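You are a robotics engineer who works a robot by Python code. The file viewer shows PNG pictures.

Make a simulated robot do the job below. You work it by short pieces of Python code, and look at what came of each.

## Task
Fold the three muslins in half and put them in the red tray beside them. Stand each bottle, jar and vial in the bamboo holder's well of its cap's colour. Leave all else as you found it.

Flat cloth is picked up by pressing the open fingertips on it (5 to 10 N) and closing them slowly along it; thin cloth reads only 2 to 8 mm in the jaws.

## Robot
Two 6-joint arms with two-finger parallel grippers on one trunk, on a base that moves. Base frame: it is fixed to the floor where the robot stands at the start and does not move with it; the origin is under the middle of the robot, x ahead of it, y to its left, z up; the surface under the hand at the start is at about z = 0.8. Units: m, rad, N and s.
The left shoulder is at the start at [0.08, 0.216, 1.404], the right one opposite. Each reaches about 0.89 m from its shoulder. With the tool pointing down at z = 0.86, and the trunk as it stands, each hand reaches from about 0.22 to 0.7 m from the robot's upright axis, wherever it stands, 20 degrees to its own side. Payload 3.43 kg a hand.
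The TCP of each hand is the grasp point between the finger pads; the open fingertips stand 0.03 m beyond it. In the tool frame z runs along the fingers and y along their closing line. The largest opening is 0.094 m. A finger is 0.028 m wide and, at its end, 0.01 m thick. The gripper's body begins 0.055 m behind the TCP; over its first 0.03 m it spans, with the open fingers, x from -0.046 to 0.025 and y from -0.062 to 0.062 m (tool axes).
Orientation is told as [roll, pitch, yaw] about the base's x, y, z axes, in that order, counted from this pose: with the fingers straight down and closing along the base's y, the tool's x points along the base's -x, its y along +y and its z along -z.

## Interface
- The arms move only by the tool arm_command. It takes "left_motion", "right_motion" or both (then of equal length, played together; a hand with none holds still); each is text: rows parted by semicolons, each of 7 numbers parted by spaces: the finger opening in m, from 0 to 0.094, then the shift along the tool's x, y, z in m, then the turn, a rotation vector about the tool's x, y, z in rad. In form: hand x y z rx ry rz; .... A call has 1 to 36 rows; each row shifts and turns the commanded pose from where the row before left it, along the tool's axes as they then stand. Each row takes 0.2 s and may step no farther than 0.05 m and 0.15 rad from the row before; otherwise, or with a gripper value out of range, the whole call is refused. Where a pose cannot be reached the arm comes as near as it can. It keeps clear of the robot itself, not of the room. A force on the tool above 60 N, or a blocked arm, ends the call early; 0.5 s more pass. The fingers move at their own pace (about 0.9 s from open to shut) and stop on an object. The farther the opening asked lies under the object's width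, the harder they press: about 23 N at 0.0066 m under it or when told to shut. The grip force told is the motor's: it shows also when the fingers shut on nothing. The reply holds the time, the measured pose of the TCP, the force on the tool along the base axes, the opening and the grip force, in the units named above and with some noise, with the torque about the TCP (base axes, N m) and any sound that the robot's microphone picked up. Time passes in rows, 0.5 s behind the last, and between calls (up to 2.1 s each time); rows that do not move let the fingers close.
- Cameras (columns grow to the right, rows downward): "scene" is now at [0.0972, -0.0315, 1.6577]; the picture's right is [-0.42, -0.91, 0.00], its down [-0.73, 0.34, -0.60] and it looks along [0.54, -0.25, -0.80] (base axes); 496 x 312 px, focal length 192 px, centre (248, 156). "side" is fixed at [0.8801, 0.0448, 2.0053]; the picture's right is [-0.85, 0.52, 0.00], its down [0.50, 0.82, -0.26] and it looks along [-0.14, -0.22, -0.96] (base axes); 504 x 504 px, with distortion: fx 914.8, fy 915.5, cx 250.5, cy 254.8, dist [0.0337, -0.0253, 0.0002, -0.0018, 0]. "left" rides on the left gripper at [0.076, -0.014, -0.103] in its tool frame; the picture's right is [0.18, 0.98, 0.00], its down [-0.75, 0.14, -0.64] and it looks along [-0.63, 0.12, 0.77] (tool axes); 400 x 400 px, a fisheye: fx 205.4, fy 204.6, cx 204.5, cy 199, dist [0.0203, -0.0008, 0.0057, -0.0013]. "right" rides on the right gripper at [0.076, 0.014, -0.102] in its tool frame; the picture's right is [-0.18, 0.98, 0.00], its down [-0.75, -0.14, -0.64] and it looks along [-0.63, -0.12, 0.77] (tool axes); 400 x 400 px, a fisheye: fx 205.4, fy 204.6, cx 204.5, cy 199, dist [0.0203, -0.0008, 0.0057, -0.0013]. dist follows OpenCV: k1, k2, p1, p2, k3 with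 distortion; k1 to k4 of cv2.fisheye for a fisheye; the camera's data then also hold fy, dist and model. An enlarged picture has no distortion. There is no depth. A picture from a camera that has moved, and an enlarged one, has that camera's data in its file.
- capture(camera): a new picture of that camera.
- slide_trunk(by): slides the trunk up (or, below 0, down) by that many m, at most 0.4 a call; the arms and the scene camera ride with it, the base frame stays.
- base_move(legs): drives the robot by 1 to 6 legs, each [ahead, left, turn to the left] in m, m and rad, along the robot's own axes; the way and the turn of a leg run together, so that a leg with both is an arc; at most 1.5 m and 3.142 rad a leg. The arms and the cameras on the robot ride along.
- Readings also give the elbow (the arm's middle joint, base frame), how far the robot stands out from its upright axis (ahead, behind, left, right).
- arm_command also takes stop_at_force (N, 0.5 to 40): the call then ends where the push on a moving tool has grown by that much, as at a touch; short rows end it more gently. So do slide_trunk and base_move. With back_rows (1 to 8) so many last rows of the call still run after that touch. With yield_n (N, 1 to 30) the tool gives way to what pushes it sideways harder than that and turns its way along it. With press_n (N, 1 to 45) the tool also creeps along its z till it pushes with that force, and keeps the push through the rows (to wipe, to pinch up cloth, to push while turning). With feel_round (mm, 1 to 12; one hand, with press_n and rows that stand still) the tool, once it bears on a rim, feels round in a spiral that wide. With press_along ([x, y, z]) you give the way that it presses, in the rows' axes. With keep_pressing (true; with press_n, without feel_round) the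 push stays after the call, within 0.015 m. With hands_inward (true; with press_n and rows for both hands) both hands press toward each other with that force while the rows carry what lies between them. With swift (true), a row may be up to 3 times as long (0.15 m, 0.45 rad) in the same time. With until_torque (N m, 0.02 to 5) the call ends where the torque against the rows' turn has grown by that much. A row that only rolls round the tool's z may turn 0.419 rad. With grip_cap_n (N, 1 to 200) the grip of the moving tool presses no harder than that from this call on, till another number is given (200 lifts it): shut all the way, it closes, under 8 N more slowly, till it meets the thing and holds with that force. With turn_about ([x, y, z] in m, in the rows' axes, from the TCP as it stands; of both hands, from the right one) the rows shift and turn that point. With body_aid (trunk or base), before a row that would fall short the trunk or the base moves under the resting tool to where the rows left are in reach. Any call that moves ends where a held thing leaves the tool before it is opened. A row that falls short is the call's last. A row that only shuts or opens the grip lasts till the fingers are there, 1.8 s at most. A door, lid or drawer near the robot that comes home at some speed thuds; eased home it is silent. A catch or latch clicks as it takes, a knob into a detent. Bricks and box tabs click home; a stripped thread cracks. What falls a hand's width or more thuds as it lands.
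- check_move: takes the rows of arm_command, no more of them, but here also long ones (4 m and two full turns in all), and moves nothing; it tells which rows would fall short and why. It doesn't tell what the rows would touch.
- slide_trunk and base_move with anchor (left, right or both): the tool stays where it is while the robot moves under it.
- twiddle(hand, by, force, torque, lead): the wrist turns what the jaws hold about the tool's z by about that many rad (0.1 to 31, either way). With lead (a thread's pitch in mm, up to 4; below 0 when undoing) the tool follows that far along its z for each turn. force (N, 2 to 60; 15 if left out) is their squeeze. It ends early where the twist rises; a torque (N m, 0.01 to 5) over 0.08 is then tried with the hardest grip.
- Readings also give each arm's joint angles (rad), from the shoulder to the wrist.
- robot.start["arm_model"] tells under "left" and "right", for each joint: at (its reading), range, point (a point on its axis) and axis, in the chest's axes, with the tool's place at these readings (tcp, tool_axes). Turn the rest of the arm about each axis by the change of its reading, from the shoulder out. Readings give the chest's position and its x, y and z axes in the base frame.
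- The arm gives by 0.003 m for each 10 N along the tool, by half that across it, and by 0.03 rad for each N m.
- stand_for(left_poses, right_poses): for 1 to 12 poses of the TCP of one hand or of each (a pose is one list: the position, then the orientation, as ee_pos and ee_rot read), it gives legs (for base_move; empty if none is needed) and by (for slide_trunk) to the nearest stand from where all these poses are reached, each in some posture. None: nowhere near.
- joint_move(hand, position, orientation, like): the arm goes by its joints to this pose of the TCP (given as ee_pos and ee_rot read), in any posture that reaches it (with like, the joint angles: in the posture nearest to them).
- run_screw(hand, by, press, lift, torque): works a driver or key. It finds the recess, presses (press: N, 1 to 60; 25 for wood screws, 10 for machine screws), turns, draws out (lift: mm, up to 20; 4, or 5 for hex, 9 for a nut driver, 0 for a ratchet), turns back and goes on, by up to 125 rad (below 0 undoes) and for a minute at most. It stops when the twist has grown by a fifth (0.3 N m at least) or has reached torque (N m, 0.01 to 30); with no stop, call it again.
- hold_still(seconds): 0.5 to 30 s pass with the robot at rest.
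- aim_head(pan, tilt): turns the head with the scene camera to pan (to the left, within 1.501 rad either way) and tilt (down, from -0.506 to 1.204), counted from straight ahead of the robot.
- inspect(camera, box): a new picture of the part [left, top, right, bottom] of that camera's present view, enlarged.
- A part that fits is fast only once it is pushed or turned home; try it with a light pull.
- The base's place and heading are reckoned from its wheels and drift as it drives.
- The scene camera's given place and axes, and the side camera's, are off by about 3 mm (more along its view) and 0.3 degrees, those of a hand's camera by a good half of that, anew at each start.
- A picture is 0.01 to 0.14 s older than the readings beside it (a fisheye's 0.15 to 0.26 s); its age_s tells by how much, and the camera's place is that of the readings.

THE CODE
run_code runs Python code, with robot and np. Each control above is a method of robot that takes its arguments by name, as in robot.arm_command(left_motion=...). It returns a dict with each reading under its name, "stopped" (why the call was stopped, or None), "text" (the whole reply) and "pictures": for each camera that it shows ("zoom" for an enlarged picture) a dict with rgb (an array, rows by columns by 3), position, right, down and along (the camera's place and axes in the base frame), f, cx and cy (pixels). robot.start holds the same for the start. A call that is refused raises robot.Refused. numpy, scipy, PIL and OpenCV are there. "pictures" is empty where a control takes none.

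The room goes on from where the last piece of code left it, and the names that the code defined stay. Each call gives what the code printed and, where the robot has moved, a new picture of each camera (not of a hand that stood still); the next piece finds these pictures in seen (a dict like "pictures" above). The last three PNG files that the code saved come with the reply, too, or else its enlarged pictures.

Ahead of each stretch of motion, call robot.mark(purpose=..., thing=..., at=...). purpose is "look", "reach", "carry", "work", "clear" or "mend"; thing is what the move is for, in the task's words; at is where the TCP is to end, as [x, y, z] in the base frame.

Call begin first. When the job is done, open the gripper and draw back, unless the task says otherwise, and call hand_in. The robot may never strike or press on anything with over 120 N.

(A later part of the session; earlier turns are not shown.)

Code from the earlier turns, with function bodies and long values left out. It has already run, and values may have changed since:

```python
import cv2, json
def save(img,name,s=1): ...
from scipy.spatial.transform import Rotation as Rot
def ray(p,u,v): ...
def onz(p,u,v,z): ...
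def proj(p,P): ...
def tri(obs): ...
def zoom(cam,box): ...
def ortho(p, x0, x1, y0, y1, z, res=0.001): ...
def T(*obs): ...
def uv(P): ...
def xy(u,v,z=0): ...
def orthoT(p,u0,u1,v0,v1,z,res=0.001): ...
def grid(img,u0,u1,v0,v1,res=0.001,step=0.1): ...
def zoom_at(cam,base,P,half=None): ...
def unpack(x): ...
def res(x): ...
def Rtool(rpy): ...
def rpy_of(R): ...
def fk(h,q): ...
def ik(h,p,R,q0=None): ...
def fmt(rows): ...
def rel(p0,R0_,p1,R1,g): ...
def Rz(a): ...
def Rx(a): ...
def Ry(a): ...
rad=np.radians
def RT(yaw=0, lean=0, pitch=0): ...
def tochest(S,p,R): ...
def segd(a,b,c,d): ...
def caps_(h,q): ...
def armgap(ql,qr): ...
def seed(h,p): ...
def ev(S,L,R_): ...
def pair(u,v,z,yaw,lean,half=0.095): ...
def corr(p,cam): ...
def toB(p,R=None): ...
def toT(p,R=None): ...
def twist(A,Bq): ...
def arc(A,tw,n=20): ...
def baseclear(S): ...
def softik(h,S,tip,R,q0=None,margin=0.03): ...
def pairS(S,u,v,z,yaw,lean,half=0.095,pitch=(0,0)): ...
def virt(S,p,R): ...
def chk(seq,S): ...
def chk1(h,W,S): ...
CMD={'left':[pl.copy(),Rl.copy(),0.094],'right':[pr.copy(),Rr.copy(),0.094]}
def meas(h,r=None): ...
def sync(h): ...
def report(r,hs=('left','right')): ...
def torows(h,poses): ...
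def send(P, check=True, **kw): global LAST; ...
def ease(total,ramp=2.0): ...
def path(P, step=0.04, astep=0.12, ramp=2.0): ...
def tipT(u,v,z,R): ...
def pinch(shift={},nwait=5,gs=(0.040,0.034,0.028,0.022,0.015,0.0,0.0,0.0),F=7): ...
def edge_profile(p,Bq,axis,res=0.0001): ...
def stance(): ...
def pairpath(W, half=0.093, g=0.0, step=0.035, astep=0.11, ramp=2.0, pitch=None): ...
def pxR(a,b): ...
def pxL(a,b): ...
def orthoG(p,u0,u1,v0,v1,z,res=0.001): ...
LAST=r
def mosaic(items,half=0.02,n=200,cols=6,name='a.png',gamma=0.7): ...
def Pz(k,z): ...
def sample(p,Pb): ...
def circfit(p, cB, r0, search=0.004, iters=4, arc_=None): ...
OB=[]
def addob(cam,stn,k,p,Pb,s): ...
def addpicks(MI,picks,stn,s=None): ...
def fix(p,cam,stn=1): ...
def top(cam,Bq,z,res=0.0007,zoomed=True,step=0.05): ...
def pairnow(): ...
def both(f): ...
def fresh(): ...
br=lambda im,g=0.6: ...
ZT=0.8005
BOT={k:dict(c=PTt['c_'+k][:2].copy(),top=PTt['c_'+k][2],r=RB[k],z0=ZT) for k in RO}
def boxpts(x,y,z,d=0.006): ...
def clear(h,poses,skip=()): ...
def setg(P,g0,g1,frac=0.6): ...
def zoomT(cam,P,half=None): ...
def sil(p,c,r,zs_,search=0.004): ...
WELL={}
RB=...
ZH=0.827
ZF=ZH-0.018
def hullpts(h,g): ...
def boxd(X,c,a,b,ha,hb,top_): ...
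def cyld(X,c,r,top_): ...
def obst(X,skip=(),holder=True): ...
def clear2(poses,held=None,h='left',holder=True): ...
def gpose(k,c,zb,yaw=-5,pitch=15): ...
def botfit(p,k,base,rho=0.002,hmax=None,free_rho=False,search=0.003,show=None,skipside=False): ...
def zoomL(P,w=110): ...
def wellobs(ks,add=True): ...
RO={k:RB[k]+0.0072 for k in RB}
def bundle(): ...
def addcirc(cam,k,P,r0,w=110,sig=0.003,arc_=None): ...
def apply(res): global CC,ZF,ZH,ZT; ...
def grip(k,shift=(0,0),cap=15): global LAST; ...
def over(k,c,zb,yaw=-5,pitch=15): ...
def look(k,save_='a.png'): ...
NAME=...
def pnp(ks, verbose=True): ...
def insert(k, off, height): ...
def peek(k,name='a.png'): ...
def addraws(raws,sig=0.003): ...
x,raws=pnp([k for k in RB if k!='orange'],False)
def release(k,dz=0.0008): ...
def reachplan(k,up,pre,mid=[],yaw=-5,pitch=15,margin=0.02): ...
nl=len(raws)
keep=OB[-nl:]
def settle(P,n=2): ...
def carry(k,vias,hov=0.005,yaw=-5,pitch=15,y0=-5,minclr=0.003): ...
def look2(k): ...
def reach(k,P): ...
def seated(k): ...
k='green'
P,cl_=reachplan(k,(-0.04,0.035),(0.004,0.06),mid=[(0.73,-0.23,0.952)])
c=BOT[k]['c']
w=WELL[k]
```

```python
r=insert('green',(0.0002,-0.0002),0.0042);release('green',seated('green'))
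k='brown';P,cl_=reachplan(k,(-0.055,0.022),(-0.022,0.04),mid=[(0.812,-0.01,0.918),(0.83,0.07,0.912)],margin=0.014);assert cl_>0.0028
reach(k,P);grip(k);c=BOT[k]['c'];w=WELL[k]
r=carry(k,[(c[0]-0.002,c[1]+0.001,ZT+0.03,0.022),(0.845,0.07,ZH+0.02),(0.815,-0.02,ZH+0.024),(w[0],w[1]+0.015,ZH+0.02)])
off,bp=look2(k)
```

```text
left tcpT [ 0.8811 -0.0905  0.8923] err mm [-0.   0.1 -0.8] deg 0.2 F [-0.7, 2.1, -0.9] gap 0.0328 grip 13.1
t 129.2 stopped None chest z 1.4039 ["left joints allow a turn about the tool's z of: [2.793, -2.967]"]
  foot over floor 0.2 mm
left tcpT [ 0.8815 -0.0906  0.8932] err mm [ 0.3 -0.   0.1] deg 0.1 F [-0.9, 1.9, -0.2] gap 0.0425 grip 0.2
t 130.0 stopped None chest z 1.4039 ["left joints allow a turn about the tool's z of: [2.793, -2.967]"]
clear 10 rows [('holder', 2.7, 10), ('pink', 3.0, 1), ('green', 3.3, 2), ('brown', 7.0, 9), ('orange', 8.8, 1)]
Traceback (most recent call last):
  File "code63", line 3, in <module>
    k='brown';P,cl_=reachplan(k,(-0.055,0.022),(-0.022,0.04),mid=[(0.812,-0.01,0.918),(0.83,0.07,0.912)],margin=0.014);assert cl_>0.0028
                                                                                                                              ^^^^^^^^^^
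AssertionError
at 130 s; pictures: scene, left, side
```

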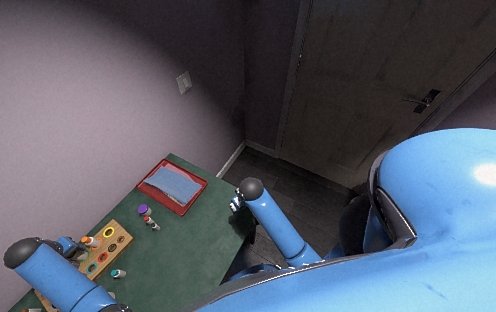

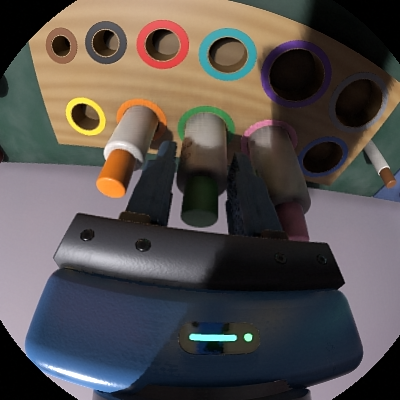

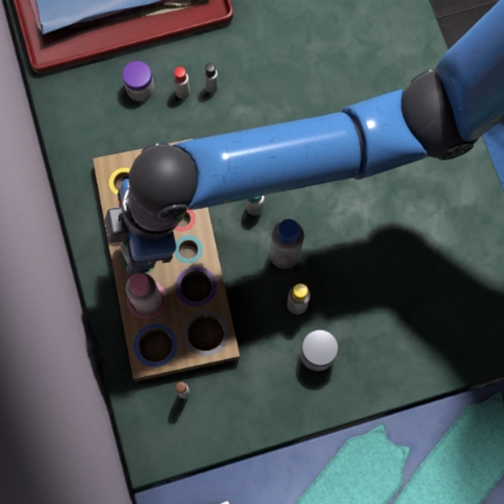

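```python
k='brown';BOT[k]['hg']=0.045
P,cl_=reachplan(k,(-0.055,0.022),(-0.022,0.04),mid=[(0.812,-0.01,0.918),(0.83,0.07,0.912)],margin=0.013);assert cl_>0.0028
reach(k,P);grip(k);c=BOT[k]['c'];w=WELL[k]
r=carry(k,[(c[0]-0.002,c[1]+0.001,ZT+0.03,0.022),(0.845,0.07,ZH+0.02),(0.815,-0.02,ZH+0.024),(w[0],w[1]+0.015,ZH+0.02)])
off,bp=look2(k)
```

```text
clear 10 rows [('pink', 3.0, 1), ('green', 3.3, 2), ('holder', 4.5, 10), ('brown', 6.5, 9), ('orange', 8.8, 1)]
left tcpT [0.8746 0.0969 0.8622] err mm [ 0.4  0.4 -0.5] deg 0.2 F [1.0, 1.1, 1.2] gap 0.0281 grip 0.1
t 132.4 stopped None chest z 1.4039 ["left joints allow a turn about the tool's z of: [2.443, -3.491]"]
  seen vs map [-0.25 -0.21  0.  ] grip offset mm [-0.62 -0.66]
left tcpT [0.8741 0.0962 0.8625] err mm [-0.1 -0.3 -0.2] deg 0.2 F [0.5, 0.9, 2.5] gap 0.014 grip 13.2
t 133.8 stopped None chest z 1.4039 ["left joints allow a turn about the tool's z of: [2.443, -3.491]"]
  held: base moved [0.51 0.01 0.  ] tilt -0.000 (np.float64(1.0), np.float64(1.0), np.float64(0.69), 'dr -0.02') baseTool [10.9  0.4 61.4]
clear 13 rows [('b:holder', 5.0, 13), ('holder', 11.4, 1), ('orange', 39.7, 10), ('pink', 40.9, 6), ('green', 41.1, 8)]
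left tcpT [ 0.8029 -0.2053  0.8936] err mm [-0.6 -0.3 -0.1] deg 0.2 F [-0.1, 3.0, 1.8] gap 0.014 grip 13.3
t 136.9 stopped None chest z 1.4039 ["left joints allow a turn about the tool's z of: [3.142, -2.793]"]
  foot vs kin [-0.23 -0.12  0.  ] tilt 0.002 (np.float64(1.0), np.float64(0.81), np.float64(0.75), 'dr 0.03') | ring vs map [0.26 0.11 0.  ] dr 0.26 q 1.00 | need mm [1.14 0.38] height 4.9
  pnp shift [ 0.32 -0.2  -0.11] rot [-0.03  0.13  0.04] rms 0.05
  pnp: foot-well [-0.65 -0.35  4.55] n 5
at 137 s; pictures: scene, left, side, a.png, b.png
```

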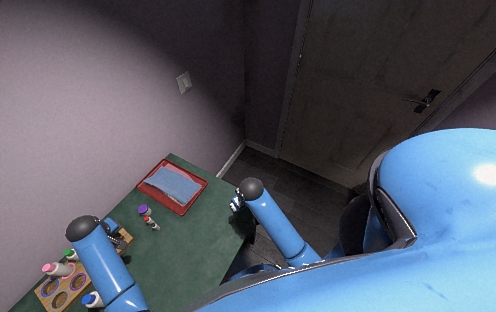

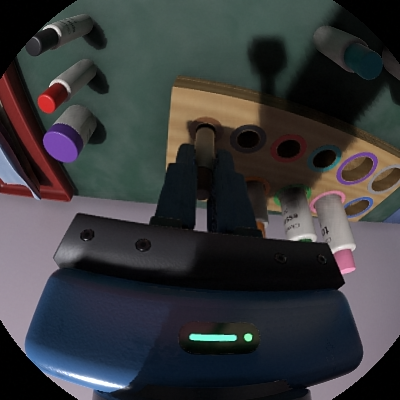

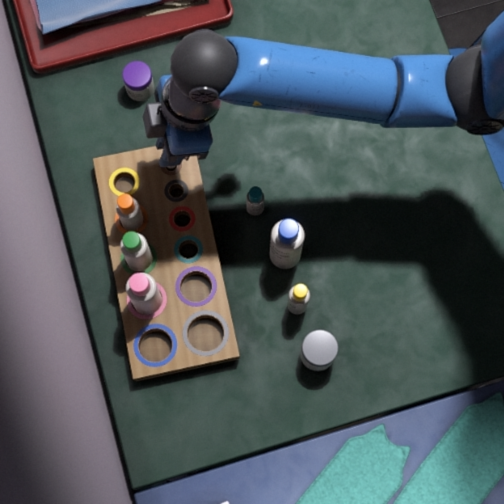

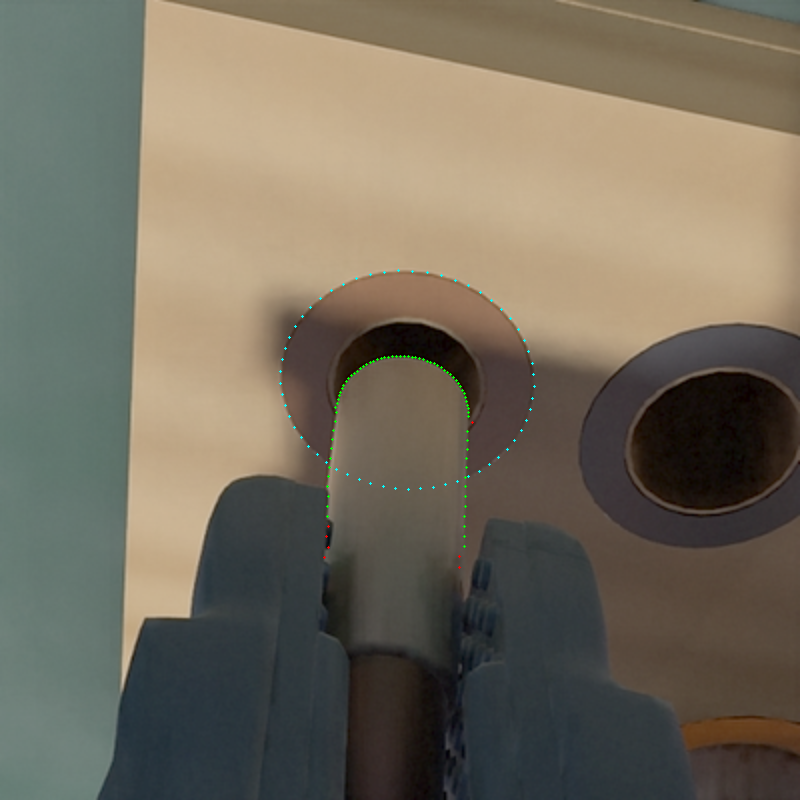

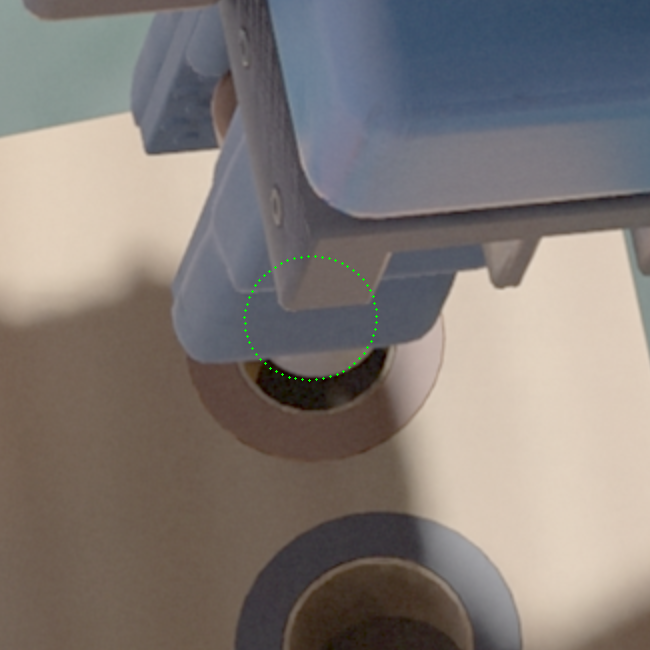

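```python
r=insert('brown',(0.0006,0.0002),0.0046);release('brown',seated('brown'))
k='blue';P,cl_=reachplan(k,(-0.02,0.045),(0.004,0.058),mid=[(0.74,-0.115,0.955)]);assert cl_>0.0028
reach(k,P);grip(k);c=BOT[k]['c'];w=WELL[k]
r=carry(k,[(c[0]+0.002,c[1],ZT+0.026,0.022),(0.745,-0.02,ZH+0.022),(0.82,0.027,ZH+0.024),(w[0]-0.012,w[1]+0.001,ZH+0.019,0.03)])
off,bp=look2(k)
```

```text
left tcpT [ 0.8033 -0.2047  0.8706] err mm [-0.7  0.2 -0.7] deg 0.2 F [-0.1, 3.5, -0.3] gap 0.014 grip 13.0
t 138.8 stopped None chest z 1.4039 ["left joints allow a turn about the tool's z of: [3.142, -2.793]"]
  foot over floor -0.1 mm
left tcpT [ 0.8035 -0.2048  0.8715] err mm [-0.5 -0.   0.2] deg 0.2 F [-0.4, 3.6, 0.5] gap 0.023 grip 0.2
t 139.6 stopped None chest z 1.4039 ["left joints allow a turn about the tool's z of: [3.142, -2.793]"]
clear 11 rows [('brown', 3.9, 1), ('blue', 6.5, 7), ('holder', 14.3, 1), ('yellow', 16.9, 11), ('teal', 27.7, 11)]
Traceback (most recent call last):
  File "code65", line 4, in <module>
    reach(k,P);grip(k);c=BOT[k]['c'];w=WELL[k]
    ~~~~~^^^^^
  File "code62", line 4, in reach
    r=send(P);assert r['stopped'] is None
  File "code17", line 27, in send
    if 'every row is in reach' not in t: raise Exception(t)
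                                         ^^^^^^^^^^^^^^^^^^
Exception: left hand would fall short: row 9, 10, 11 (row 9: the arm would meet the robot's body; short by 0.005 m and 0.0 rad; the last pose is in reach with the trunk moved by -0.05 m; with body_aid the robot looks for a place from which the rows are in reach)
at 140 s; pictures: scene, left, side
```

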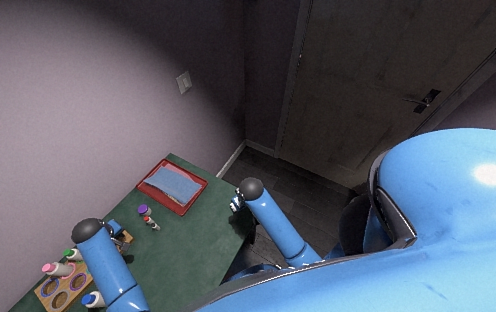

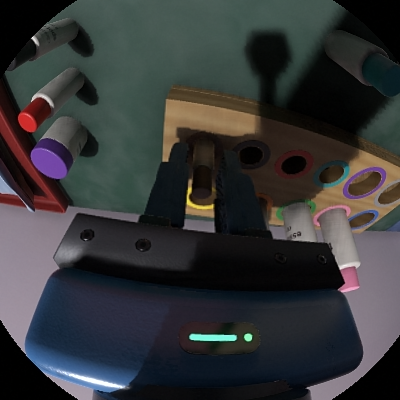

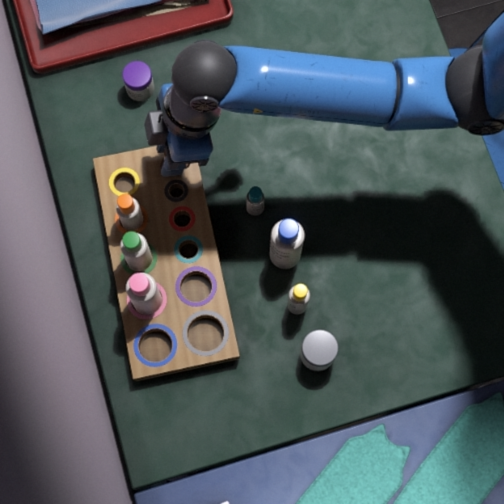

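```python
def chkposes(W):
    rows,_=torows('left',[(p,R,0.04) for p,R in W]);t=robot.check_move(left_motion=fmt(rows))['text']
    return 'ok' if 'every row' in t else t[28:115]
for k in('blue','yellow','grey'):
    for pitch in(10,5,0):
        for yaw in(-5,20):
            pg,Rg=gpose(k,BOT[k]['c'],ZT,yaw,pitch);pw,Rw=gpose(k,WELL[k],ZF,-5,pitch);Z=np.array([0,0,1.])
            up=0.058 if k!='grey' else 0.035
            print(k,pitch,yaw,chkposes([(np.array([0.76,-0.11,0.93]),Rg),(pg+Z*up,Rg),(pg,Rg),(pg+Z*0.05,Rg),(pw+Z*0.045,Rw),(pw,Rw)]))
```

```text
blue 10 -5 ok
blue 10 20 ok
blue 5 -5 ok
blue 5 20 ok
blue 0 -5 row 2, 4, 5 (row 2: joint 5 at its end (1 is at the shoulder); short by 0.06 m and 0.0 
blue 0 20 row 2, 4, 5 (row 2: joint 5 at its end (1 is at the shoulder); short by 0.06 m and 0.0 
yellow 10 -5 ok
yellow 10 20 ok
yellow 5 -5 ok
yellow 5 20 ok
yellow 0 -5 ok
yellow 0 20 ok
grey 10 -5 ok
grey 10 20 ok
grey 5 -5 ok
grey 5 20 ok
grey 0 -5 ok
grey 0 20 ok
at 140 s; pictures: scene, side
```

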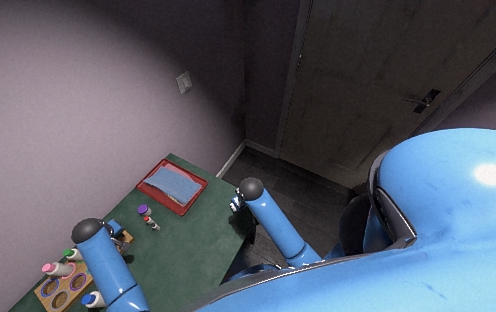

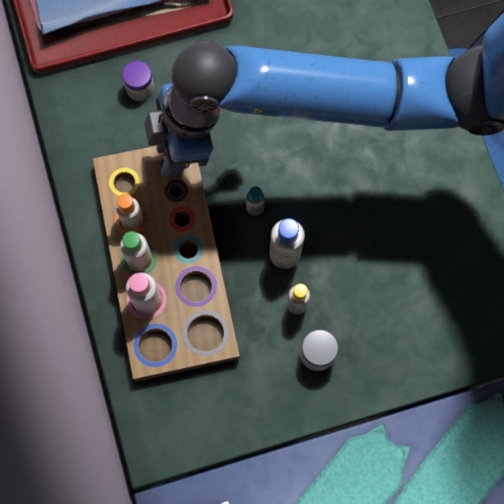

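```python
k='blue';P,cl_=reachplan(k,(-0.02,0.045),(0.004,0.058),mid=[(0.745,-0.11,0.955)],pitch=9);assert cl_>0.0028
reach(k,P);grip(k);c=BOT[k]['c'];w=WELL[k]
r=carry(k,[(c[0]+0.002,c[1],ZT+0.026,0.022),(0.745,-0.02,ZH+0.022),(0.82,0.027,ZH+0.024),(w[0]-0.012,w[1]+0.001,ZH+0.019,0.03)],pitch=9)
off,bp=look2(k)
```

```text
clear 11 rows [('brown', 3.9, 1), ('blue', 7.8, 7), ('holder', 14.3, 1), ('yellow', 16.9, 11), ('teal', 27.2, 11)]
left tcpT [ 0.6921 -0.0437  0.9021] err mm [-0.3  0.4 -0.1] deg 0.2 F [-0.3, 0.7, 0.1] gap 0.062 grip 0.1
t 142.2 stopped None chest z 1.4039 ["left joints allow a turn about the tool's z of: [2.793, -3.142]"]
  seen vs map [-0.7  -0.07  0.  ] grip offset mm [-0.34 -0.46]
left tcpT [ 0.6928 -0.0439  0.9022] err mm [0.3 0.2 0. ] deg 0.2 F [-0.9, 0.4, 0.5] gap 0.0406 grip 13.2
t 144.2 stopped None chest z 1.4038 ["left joints allow a turn about the tool's z of: [2.793, -3.142]"]
  held: base moved [0.48 0.35 0.  ] tilt 0.005 (np.float64(0.72), np.float64(0.69), np.float64(0.38), 'dr -0.22') baseTool [ 12.7  -0.  101.1]
clear 10 rows [('b:holder', 5.0, 10), ('pink', 11.6, 10), ('b:pink', 22.2, 10), ('yellow', 27.3, 1), ('b:yellow', 28.2, 3)]
left tcpT [0.8937 0.0293 0.9343] err mm [ 0.2 -0.1  0.9] deg 0.2 F [-0.6, 3.0, 0.1] gap 0.0406 grip 13.2
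t 146.7 stopped None chest z 1.4039 ["left joints allow a turn about the tool's z of: [2.618, -3.316]"]
  foot vs kin [-0.25 -0.28  0.  ] tilt 0.003 (np.float64(0.98), np.float64(1.0), np.float64(0.06), 'dr -0.25') | ring vs map [0.65 0.16 0.  ] dr 0.18 q 0.93 | need mm [0.98 0.3 ] height 5.9
  pnp shift [-0.35 -0.23 -0.11] rot [-0.03  0.04  0.04] rms 0.02
  pnp: foot-well [-0.56 -0.12  5.71] n 5
at 147 s; pictures: scene, left, side, a.png, b.png
```

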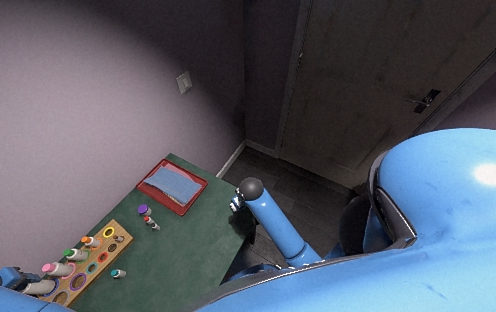

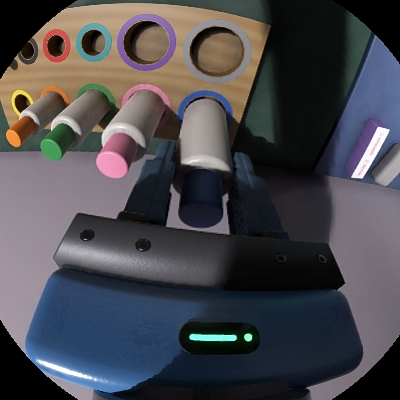

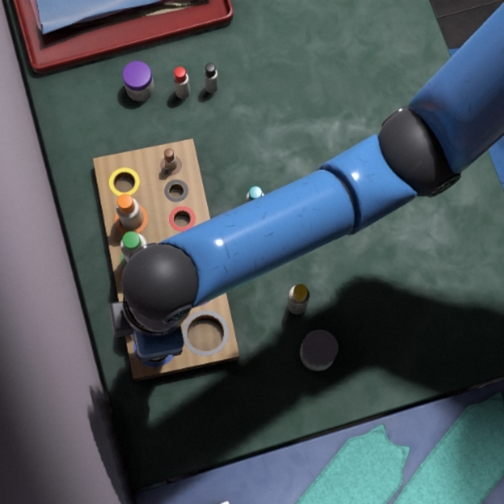

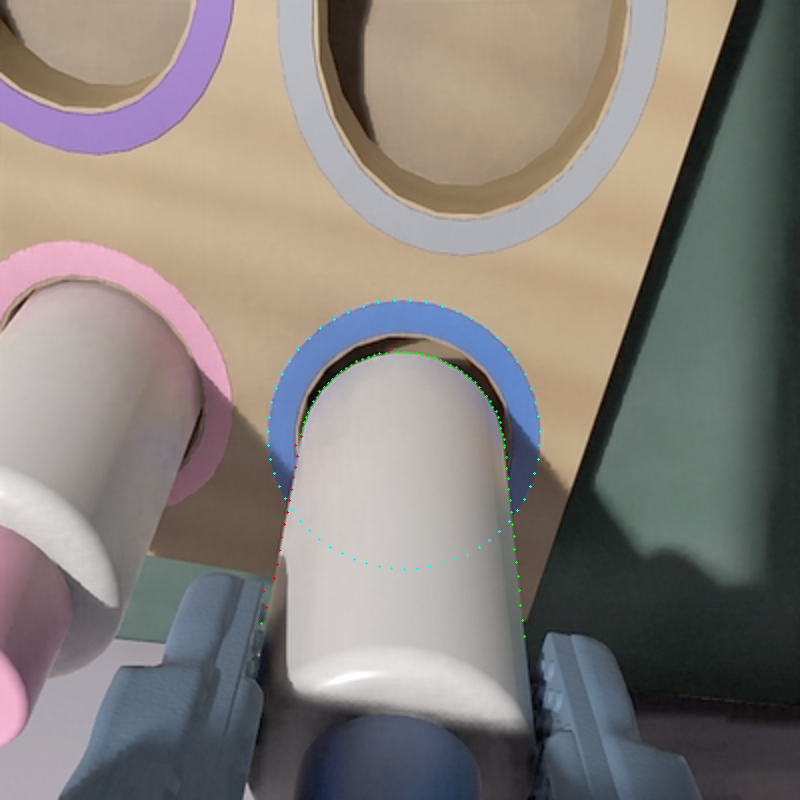

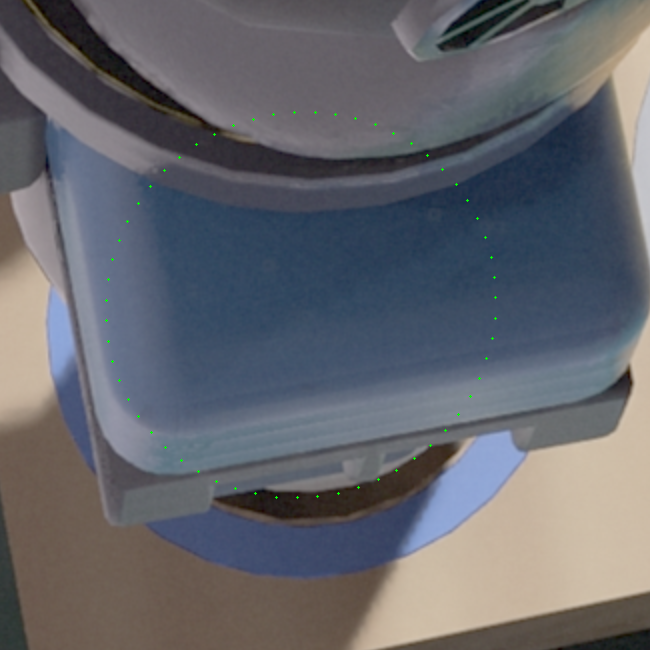

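```python
r=insert('blue',(0.0008,0.00025),0.005);release('blue',seated('blue'))
k='yellow';P,cl_=reachplan(k,(-0.055,0.02),(0.012,0.055),mid=[(0.765,0.03,0.93)],pitch=9);assert cl_>0.0028
reach(k,P);grip(k);c=BOT[k]['c'];w=WELL[k]
r=carry(k,[(c[0]+0.002,c[1],ZT+0.026,0.022),(0.75,-0.025,ZH+0.024),(0.808,-0.115,ZH+0.03),(0.838,-0.183,ZH+0.032),(w[0]-0.01,w[1],ZH+0.021,0.025)],pitch=9)
off,bp=look2(k)
```

```text
left tcpT [0.8941 0.0296 0.9109] err mm [-0.1 -0.   0.3] deg 0.3 F [0.6, 2.6, -0.1] gap 0.0406 grip 12.8
t 148.6 stopped None chest z 1.4038 ["left joints allow a turn about the tool's z of: [2.618, -3.316]"]
  foot over floor 0.5 mm
left tcpT [0.8941 0.0299 0.9112] err mm [-0.1  0.3  0.9] deg 0.2 F [0.0, 2.4, 1.5] gap 0.0503 grip 0.0
t 149.6 stopped None chest z 1.4039 ["left joints allow a turn about the tool's z of: [2.618, -3.316]"]
clear 9 rows [('pink', 3.2, 1), ('blue', 3.5, 2), ('yellow', 10.0, 7), ('grey', 13.8, 8), ('wall', 37.5, 1)]
left tcpT [0.6967 0.0281 0.8662] err mm [-1.3  0.5  1. ] deg 0.2 F [0.3, 2.3, 1.0] gap 0.0476 grip 0.0
t 151.7 stopped None chest z 1.4039 ["left joints allow a turn about the tool's z of: [2.443, -3.316]"]
  seen vs map [-2.97  0.44  0.  ] grip offset mm [-1.61 -0.13]
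left tcpT [0.6977 0.0283 0.866 ] err mm [-0.3  0.8  0.8] deg 0.2 F [-0.5, 1.7, 0.9] gap 0.0261 grip 13.4
t 153.2 stopped None chest z 1.4039 ["left joints allow a turn about the tool's z of: [2.443, -3.316]"]
  held: base moved [0.48 0.33 0.  ] tilt -0.009 (np.float64(0.94), np.float64(1.0), np.float64(0.69), 'dr 0.10') baseTool [ 6.5 -0.5 65.5]
clear 12 rows [('b:holder', 5.0, 12), ('orange', 13.2, 10), ('b:brown', 18.4, 9), ('brown', 20.6, 9), ('grey', 23.3, 2)]
left tcpT [ 0.872  -0.1995  0.8985] err mm [-0.8 -0.2  1.3] deg 0.2 F [0.5, 2.8, -0.6] gap 0.0261 grip 13.1
t 156.0 stopped None chest z 1.4039 ["left joints allow a turn about the tool's z of: [3.142, -2.793]"]
  foot vs kin [-0.01 -0.    0.  ] tilt -0.004 (np.float64(1.0), np.float64(1.0), np.float64(0.69), 'dr 0.02') | ring vs map [ 0.52 -0.07  0.  ] dr 0.12 q 0.96 | need mm [ 1.51 -0.02] height 6.3
  pnp shift [-0.22  0.17 -0.35] rot [-0.02  0.03  0.02] rms 0.01
  pnp: foot-well [-1.27  0.09  5.9 ] n 3
at 156 s; pictures: scene, left, side, a.png, b.png
```

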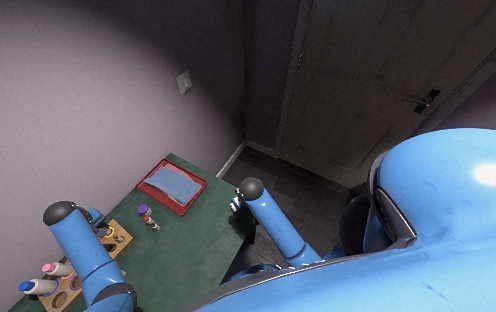

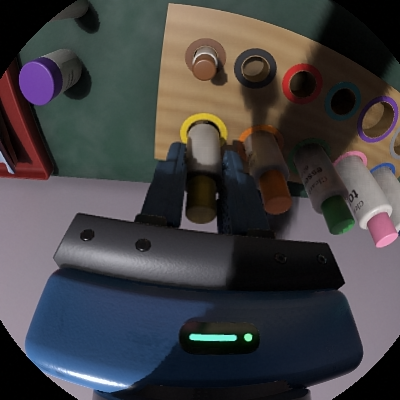

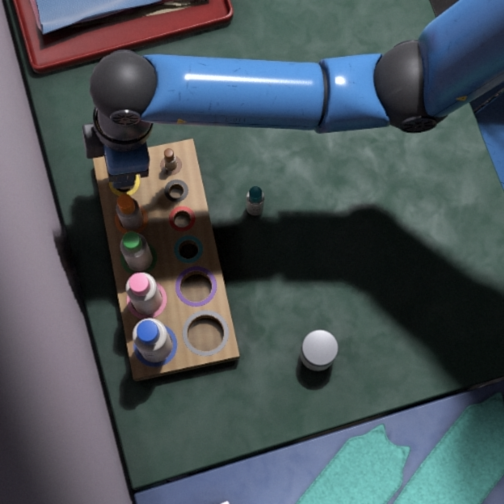

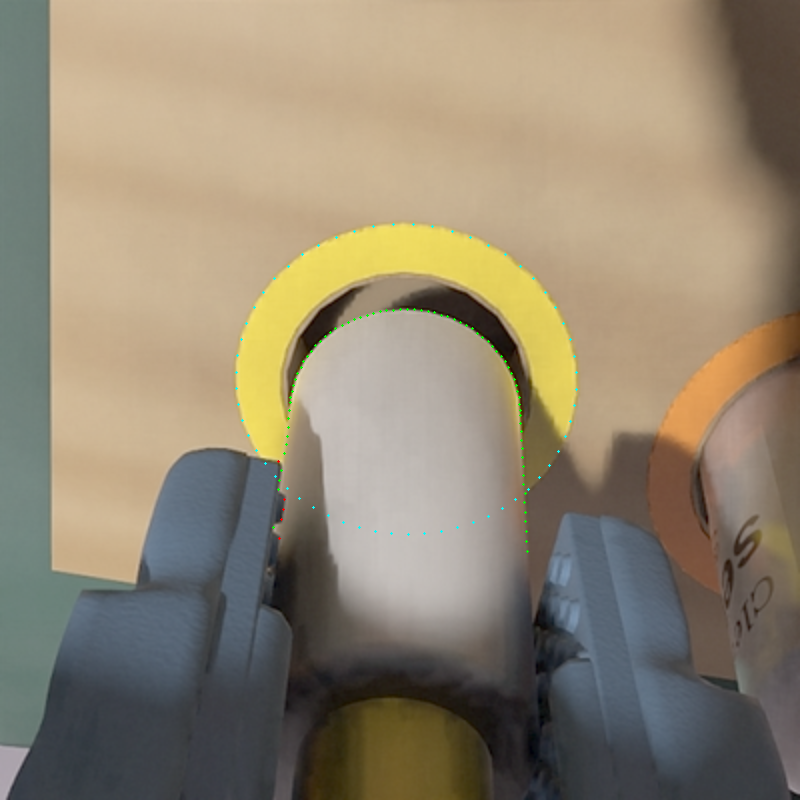

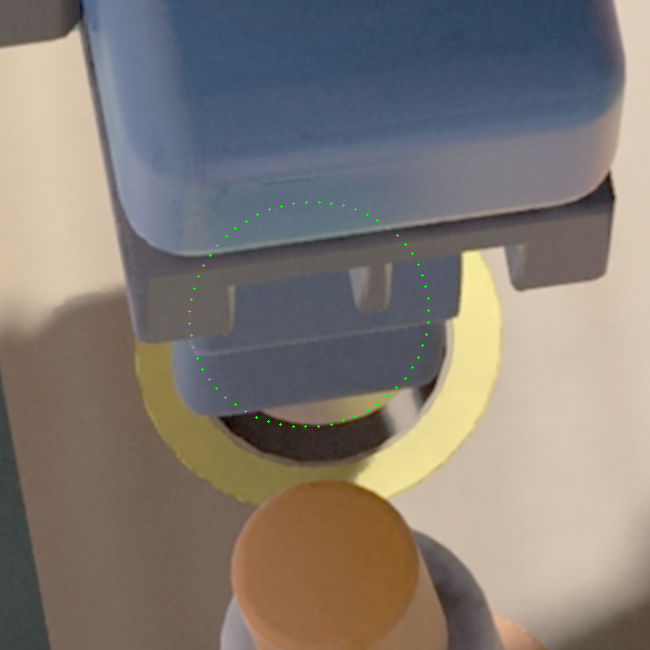

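```python
r=insert('yellow',(0.0012,0.0),0.0055);release('yellow',seated('yellow'));fresh()
Bt=(0.63,0.98,-0.63,-0.37)
save(br(np.hstack([top('scene',Bt,0.810,0.0004),top('side',Bt,0.810,0.0004)])),'a.png')
zq=zoomT('scene',[0.88,-0.53,0.815]);save(br(zq['rgb']),'b.png',2.4)
zr=zoom('right',[290,150,370,230]);save(br(zr['rgb']),'c.png',2)
```

```text
left tcpT [ 0.873  -0.1995  0.8746] err mm [-1.  -0.2  0.7] deg 0.2 F [0.1, 4.2, -1.2] gap 0.0261 grip 14.1
t 158.1 stopped None chest z 1.4039 ["left joints allow a turn about the tool's z of: [3.142, -2.793]"]
  foot over floor 0.4 mm
left tcpT [ 0.8732 -0.1997  0.8744] err mm [-0.7 -0.3  0.7] deg 0.3 F [0.1, 3.7, -0.5] gap 0.0351 grip 0.0
t 158.8 stopped None chest z 1.4039 ["left joints allow a turn about the tool's z of: [3.142, -2.793]"]
at 159 s; pictures: scene, left, side, a.png, b.png, c.png
```

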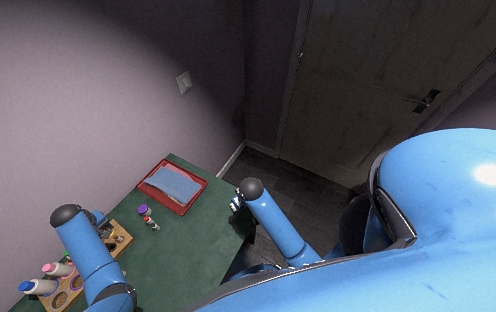

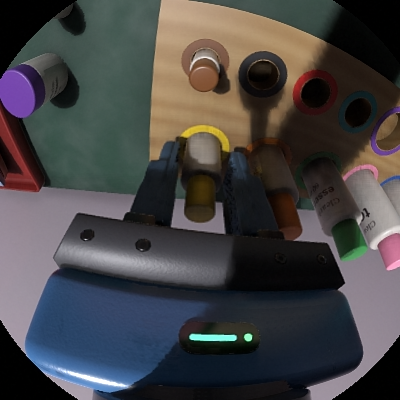

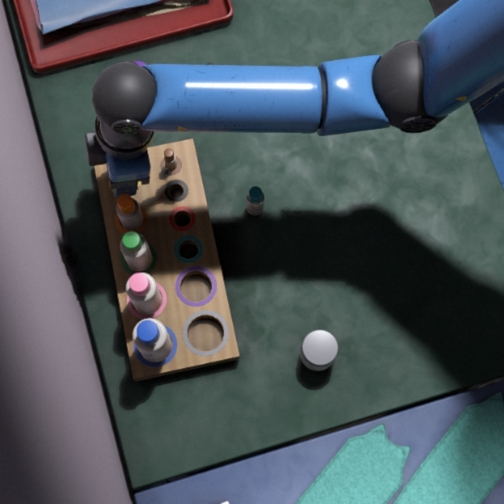

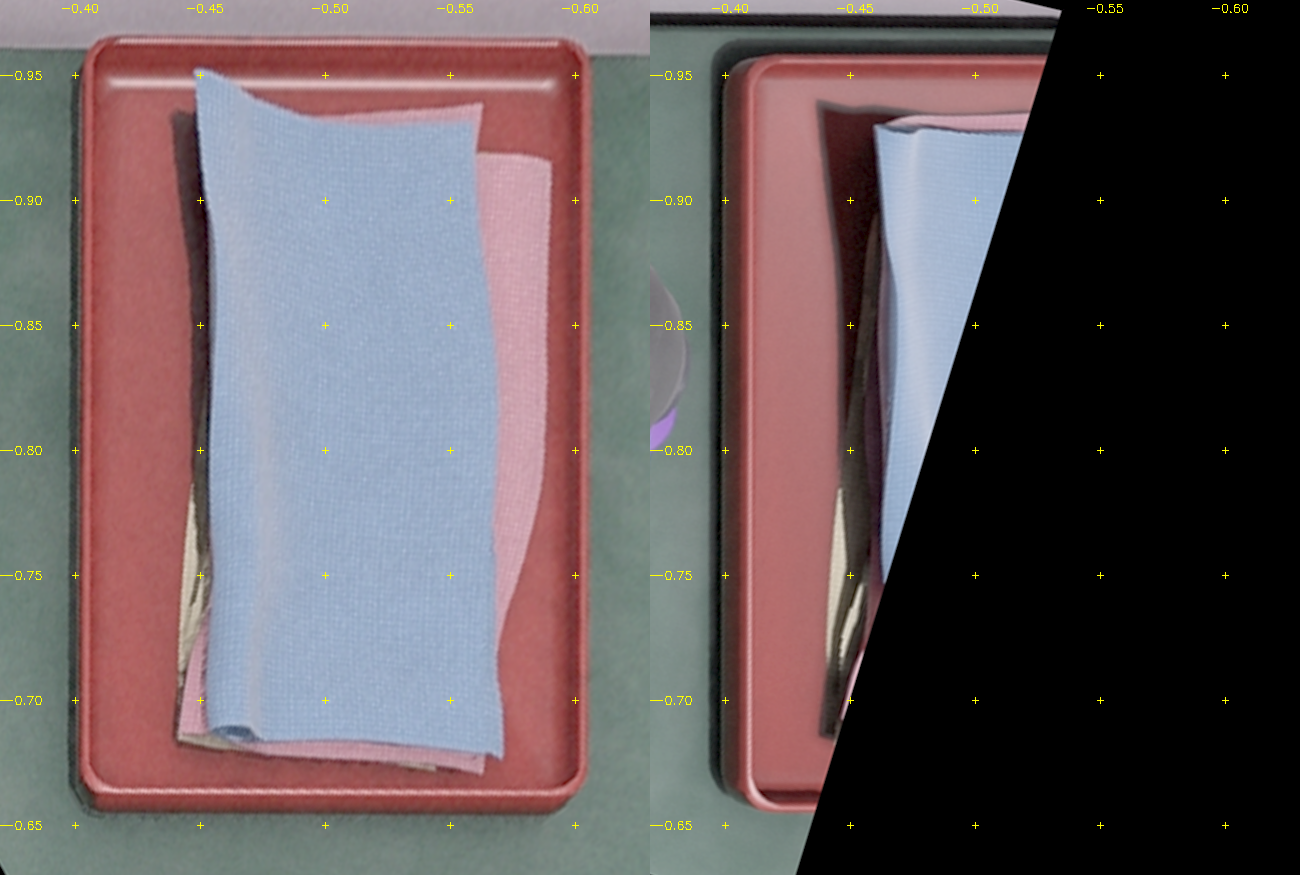

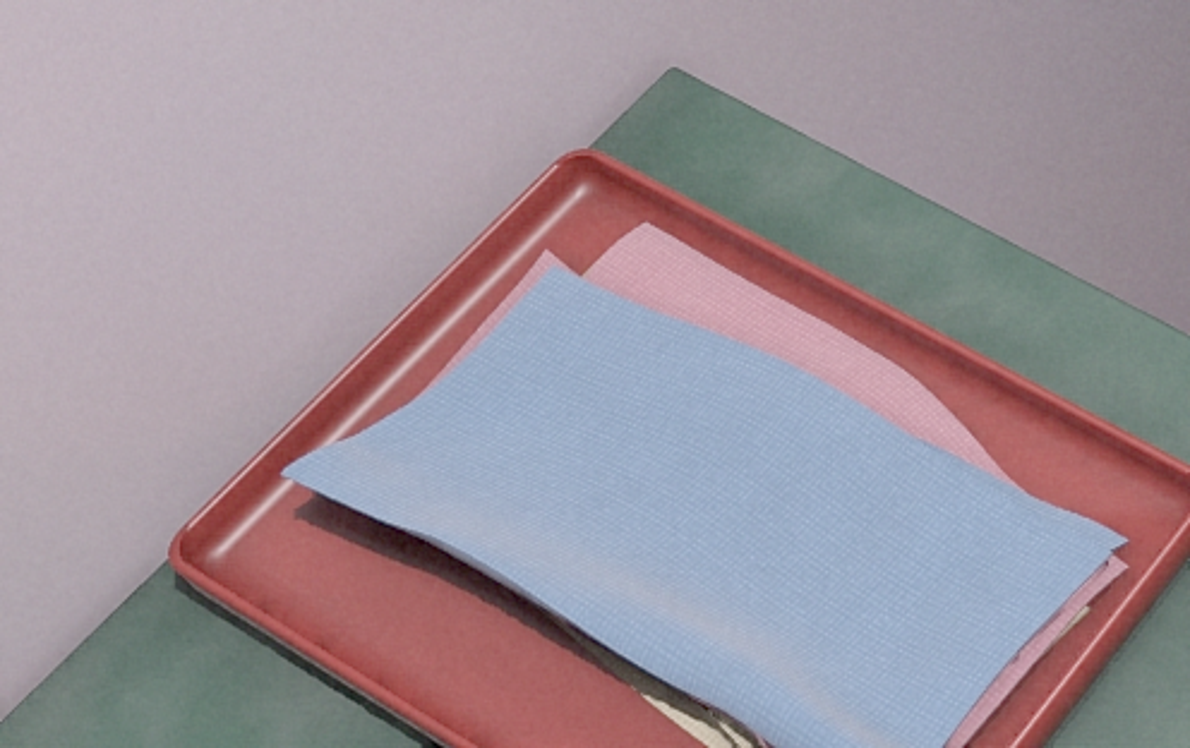

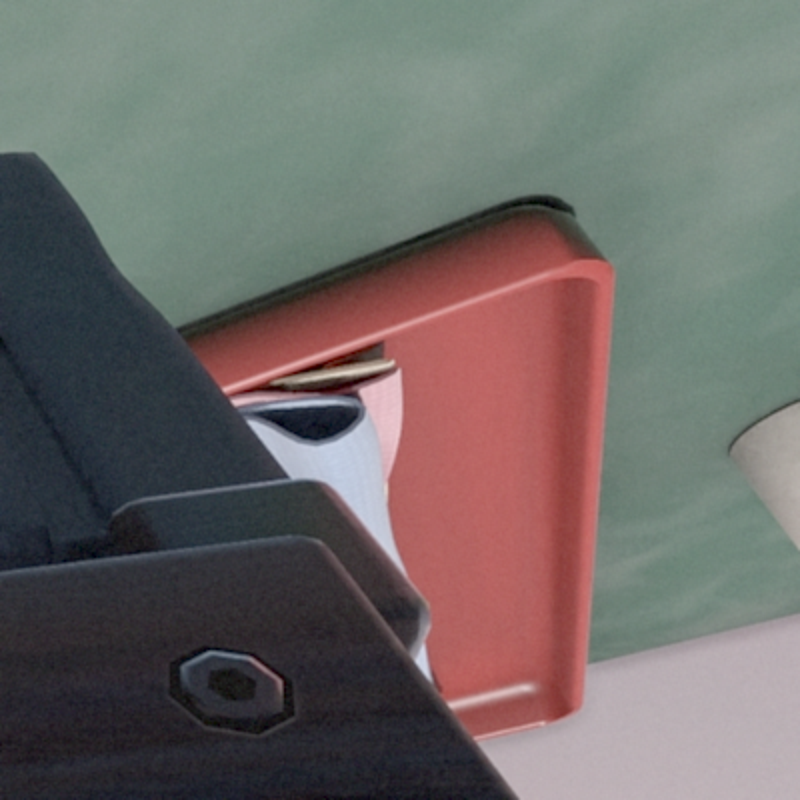

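```python
k='purple';P,cl_=reachplan(k,(-0.016,0.055),(0.002,0.04),mid=[(0.835,-0.275,0.925)],pitch=12);assert cl_>0.0028
reach(k,P);grip(k);c=BOT[k]['c'];w=WELL[k]
r=carry(k,[(c[0],c[1]+0.001,ZT+0.04,0.025),(0.812,-0.29,ZH+0.056),(0.805,-0.195,ZH+0.06),(0.812,-0.11,ZH+0.044),(w[0]-0.002,w[1]-0.008,ZH+0.022,0.03)],pitch=12)
off,bp=look2(k)
```

```text
clear 9 rows [('yellow', 3.4, 2), ('orange', 5.3, 1), ('purple', 10.0, 8), ('holder', 17.5, 1), ('tray', 18.7, 9)]
left tcpT [ 0.8125 -0.3405  0.8575] err mm [-1.6 -0.3  0.6] deg 0.1 F [-0.6, 2.4, 1.3] gap 0.0601 grip 0.1
t 161.2 stopped None chest z 1.4039 ["left joints allow a turn about the tool's z of: [3.491, -2.443]"]
  seen vs map [-0.19 -0.79  0.  ] grip offset mm [ 1.42 -0.53]
left tcpT [ 0.8123 -0.3398  0.8576] err mm [-1.8  0.4  0.7] deg 0.1 F [-0.4, 3.1, 0.5] gap 0.0394 grip 14.2
t 162.6 stopped None chest z 1.4038 ["left joints allow a turn about the tool's z of: [3.491, -2.443]"]
  held: base moved [0.52 0.29 0.  ] tilt -0.012 (np.float64(0.96), np.float64(1.0), np.float64(0.25), 'dr 0.22') baseTool [ 6.  -0.  57.3]
clear 14 rows [('b:holder', 5.0, 14), ('b:brown', 12.5, 8), ('b:red', 26.5, 4), ('b:pink', 28.1, 14), ('tray', 28.7, 1)]
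left tcpT [ 0.817  -0.0299  0.8889] err mm [-1.2  0.3  0.1] deg 0.1 F [-0.6, 0.7, 0.9] gap 0.0394 grip 13.7
t 166.0 stopped None chest z 1.4038 ["left joints allow a turn about the tool's z of: [2.793, -3.142]"]
  foot vs kin [-0.04  0.04  0.  ] tilt -0.011 (np.float64(0.98), np.float64(1.0), np.float64(0.38), 'dr 0.21') | ring vs map [ 0.04 -0.01  0.  ] dr 0.11 q 0.91 | need mm [ 1.27 -0.5 ] height 5.1
  pnp shift [-0.06 -0.03 -0.11] rot [-0.06  0.02  0.05] rms 0.01
  pnp: foot-well [-1.29  0.36  4.96] n 4
at 166 s; pictures: scene, left, side, a.png, b.png
```

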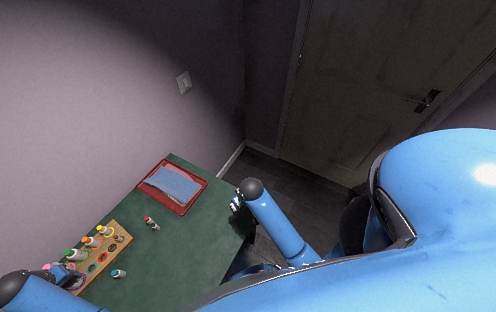

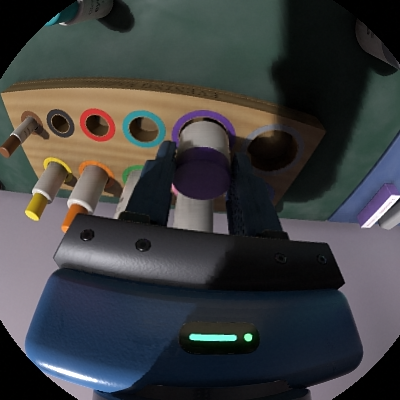

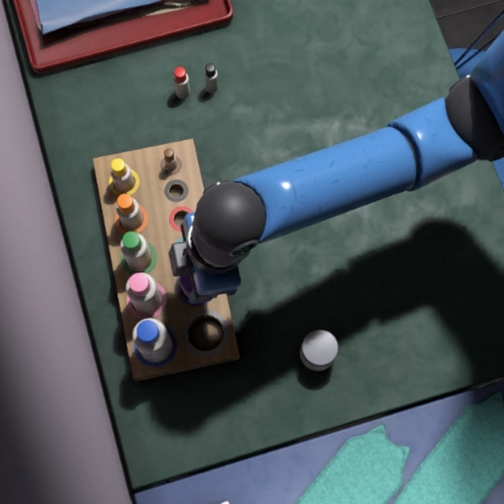

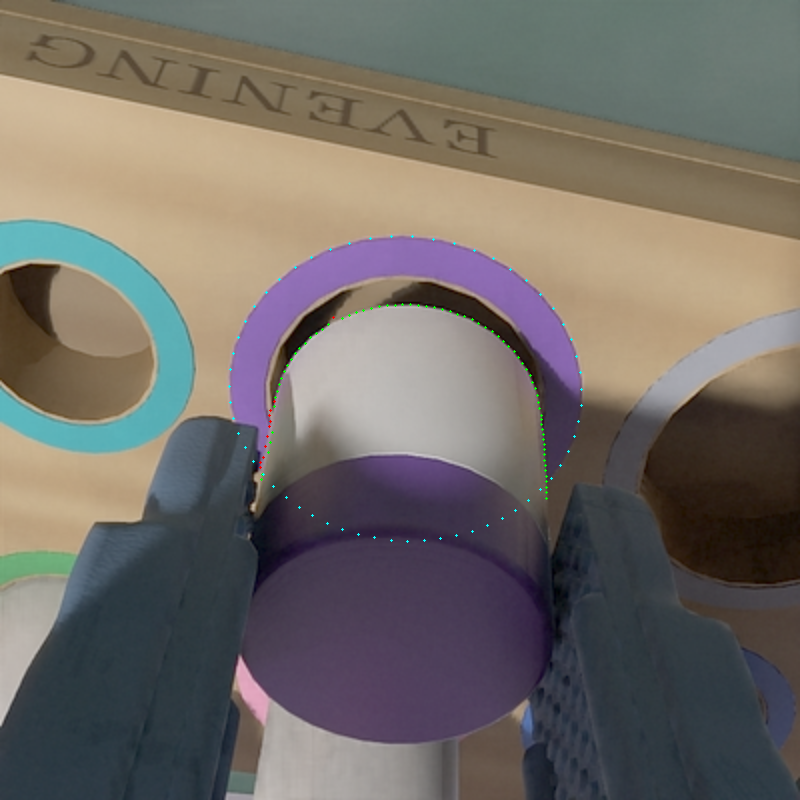

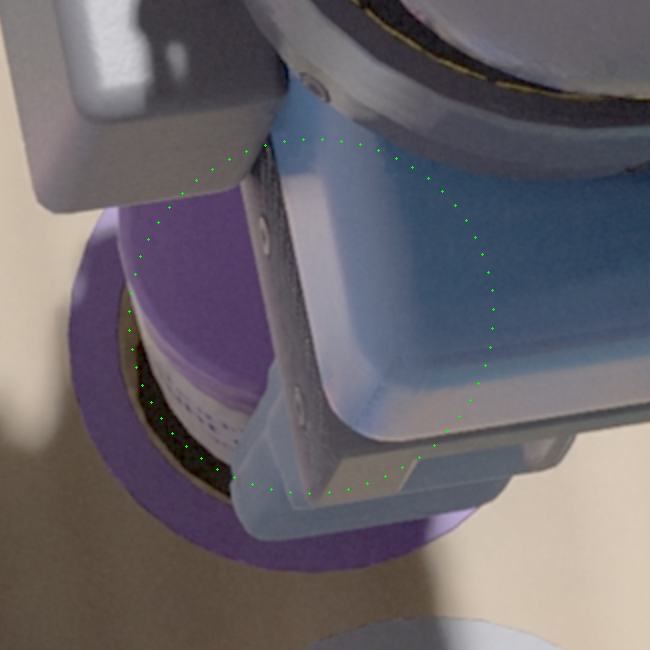

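```python
r=insert('purple',(0.00115,-0.0002),0.0049);release('purple',seated('purple'))
k='grey';P,cl_=reachplan(k,(-0.03,0.034),(0.003,0.036),mid=[(0.735,0.045,0.905)],pitch=9);assert cl_>0.0028
reach(k,P);grip(k);c=BOT[k]['c'];w=WELL[k]
r=carry(k,[(c[0]+0.002,c[1],ZT+0.026,0.022),(0.745,0.072,ZH+0.021),(w[0]-0.014,w[1]+0.005,ZH+0.02,0.035)],pitch=9)
off,bp=look2(k)
```

```text
left tcpT [ 0.8186 -0.0303  0.8665] err mm [-0.7  0.2  0.4] deg 0.1 F [-0.8, 2.8, 0.7] gap 0.0394 grip 13.1
t 168.0 stopped None chest z 1.4039 ["left joints allow a turn about the tool's z of: [2.793, -3.142]"]
  foot over floor 0.7 mm
left tcpT [ 0.8187 -0.0303  0.8663] err mm [-0.6  0.1  0.7] deg 0.1 F [-0.8, 2.9, 2.2] gap 0.0484 grip 0.0
t 168.8 stopped None chest z 1.4039 ["left joints allow a turn about the tool's z of: [2.793, -3.142]"]
clear 9 rows [('purple', 3.9, 2), ('holder', 9.0, 1), ('grey', 10.0, 8), ('blue', 24.0, 1), ('pink', 28.7, 1)]
left tcpT [0.6921 0.0994 0.8578] err mm [-1.1  0.4  0.7] deg 0.3 F [-0.6, 2.7, 0.6] gap 0.0659 grip 0.0
t 171.0 stopped None chest z 1.4039 ["left joints allow a turn about the tool's z of: [2.269, -3.665]"]
  seen vs map [-1.12  0.1   0.  ] grip offset mm [-0.08 -0.23]
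left tcpT [0.6922 0.0993 0.8578] err mm [-1.   0.3  0.7] deg 0.2 F [0.7, 3.0, 1.6] gap 0.0456 grip 13.5
t 172.7 stopped None chest z 1.4039 ["left joints allow a turn about the tool's z of: [2.269, -3.665]"]
  held: base moved [0.07 0.39 0.  ] tilt -0.004 (np.float64(0.92), np.float64(1.0), np.float64(0.44), 'dr -0.11') baseTool [ 5.4  0.2 57.3]
clear 8 rows [('b:holder', 5.0, 8), ('purple', 10.9, 8), ('b:purple', 21.0, 8), ('b:blue', 23.1, 8), ('blue', 30.3, 8)]
left tcpT [0.8259 0.0331 0.8892] err mm [-0.3  0.2  0.2] deg 0.1 F [-0.3, 2.4, 0.8] gap 0.0456 grip 13.4
t 174.8 stopped None chest z 1.4039 ["left joints allow a turn about the tool's z of: [2.618, -3.316]"]
  foot vs kin [ 0.   -0.29  0.  ] tilt -0.004 (np.float64(1.0), np.float64(1.0), np.float64(0.5), 'dr 0.02') | ring vs map [0.6  0.03 0.  ] dr 0.28 q 0.80 | need mm [ 0.87 -0.04] height 5.2
  pnp shift [-0.13  0.04 -0.42] rot [-0.01  0.03  0.09] rms 0.03
  pnp: foot-well [-0.49  0.53  4.69] n 2
at 175 s; pictures: scene, left, side, a.png, b.png
```

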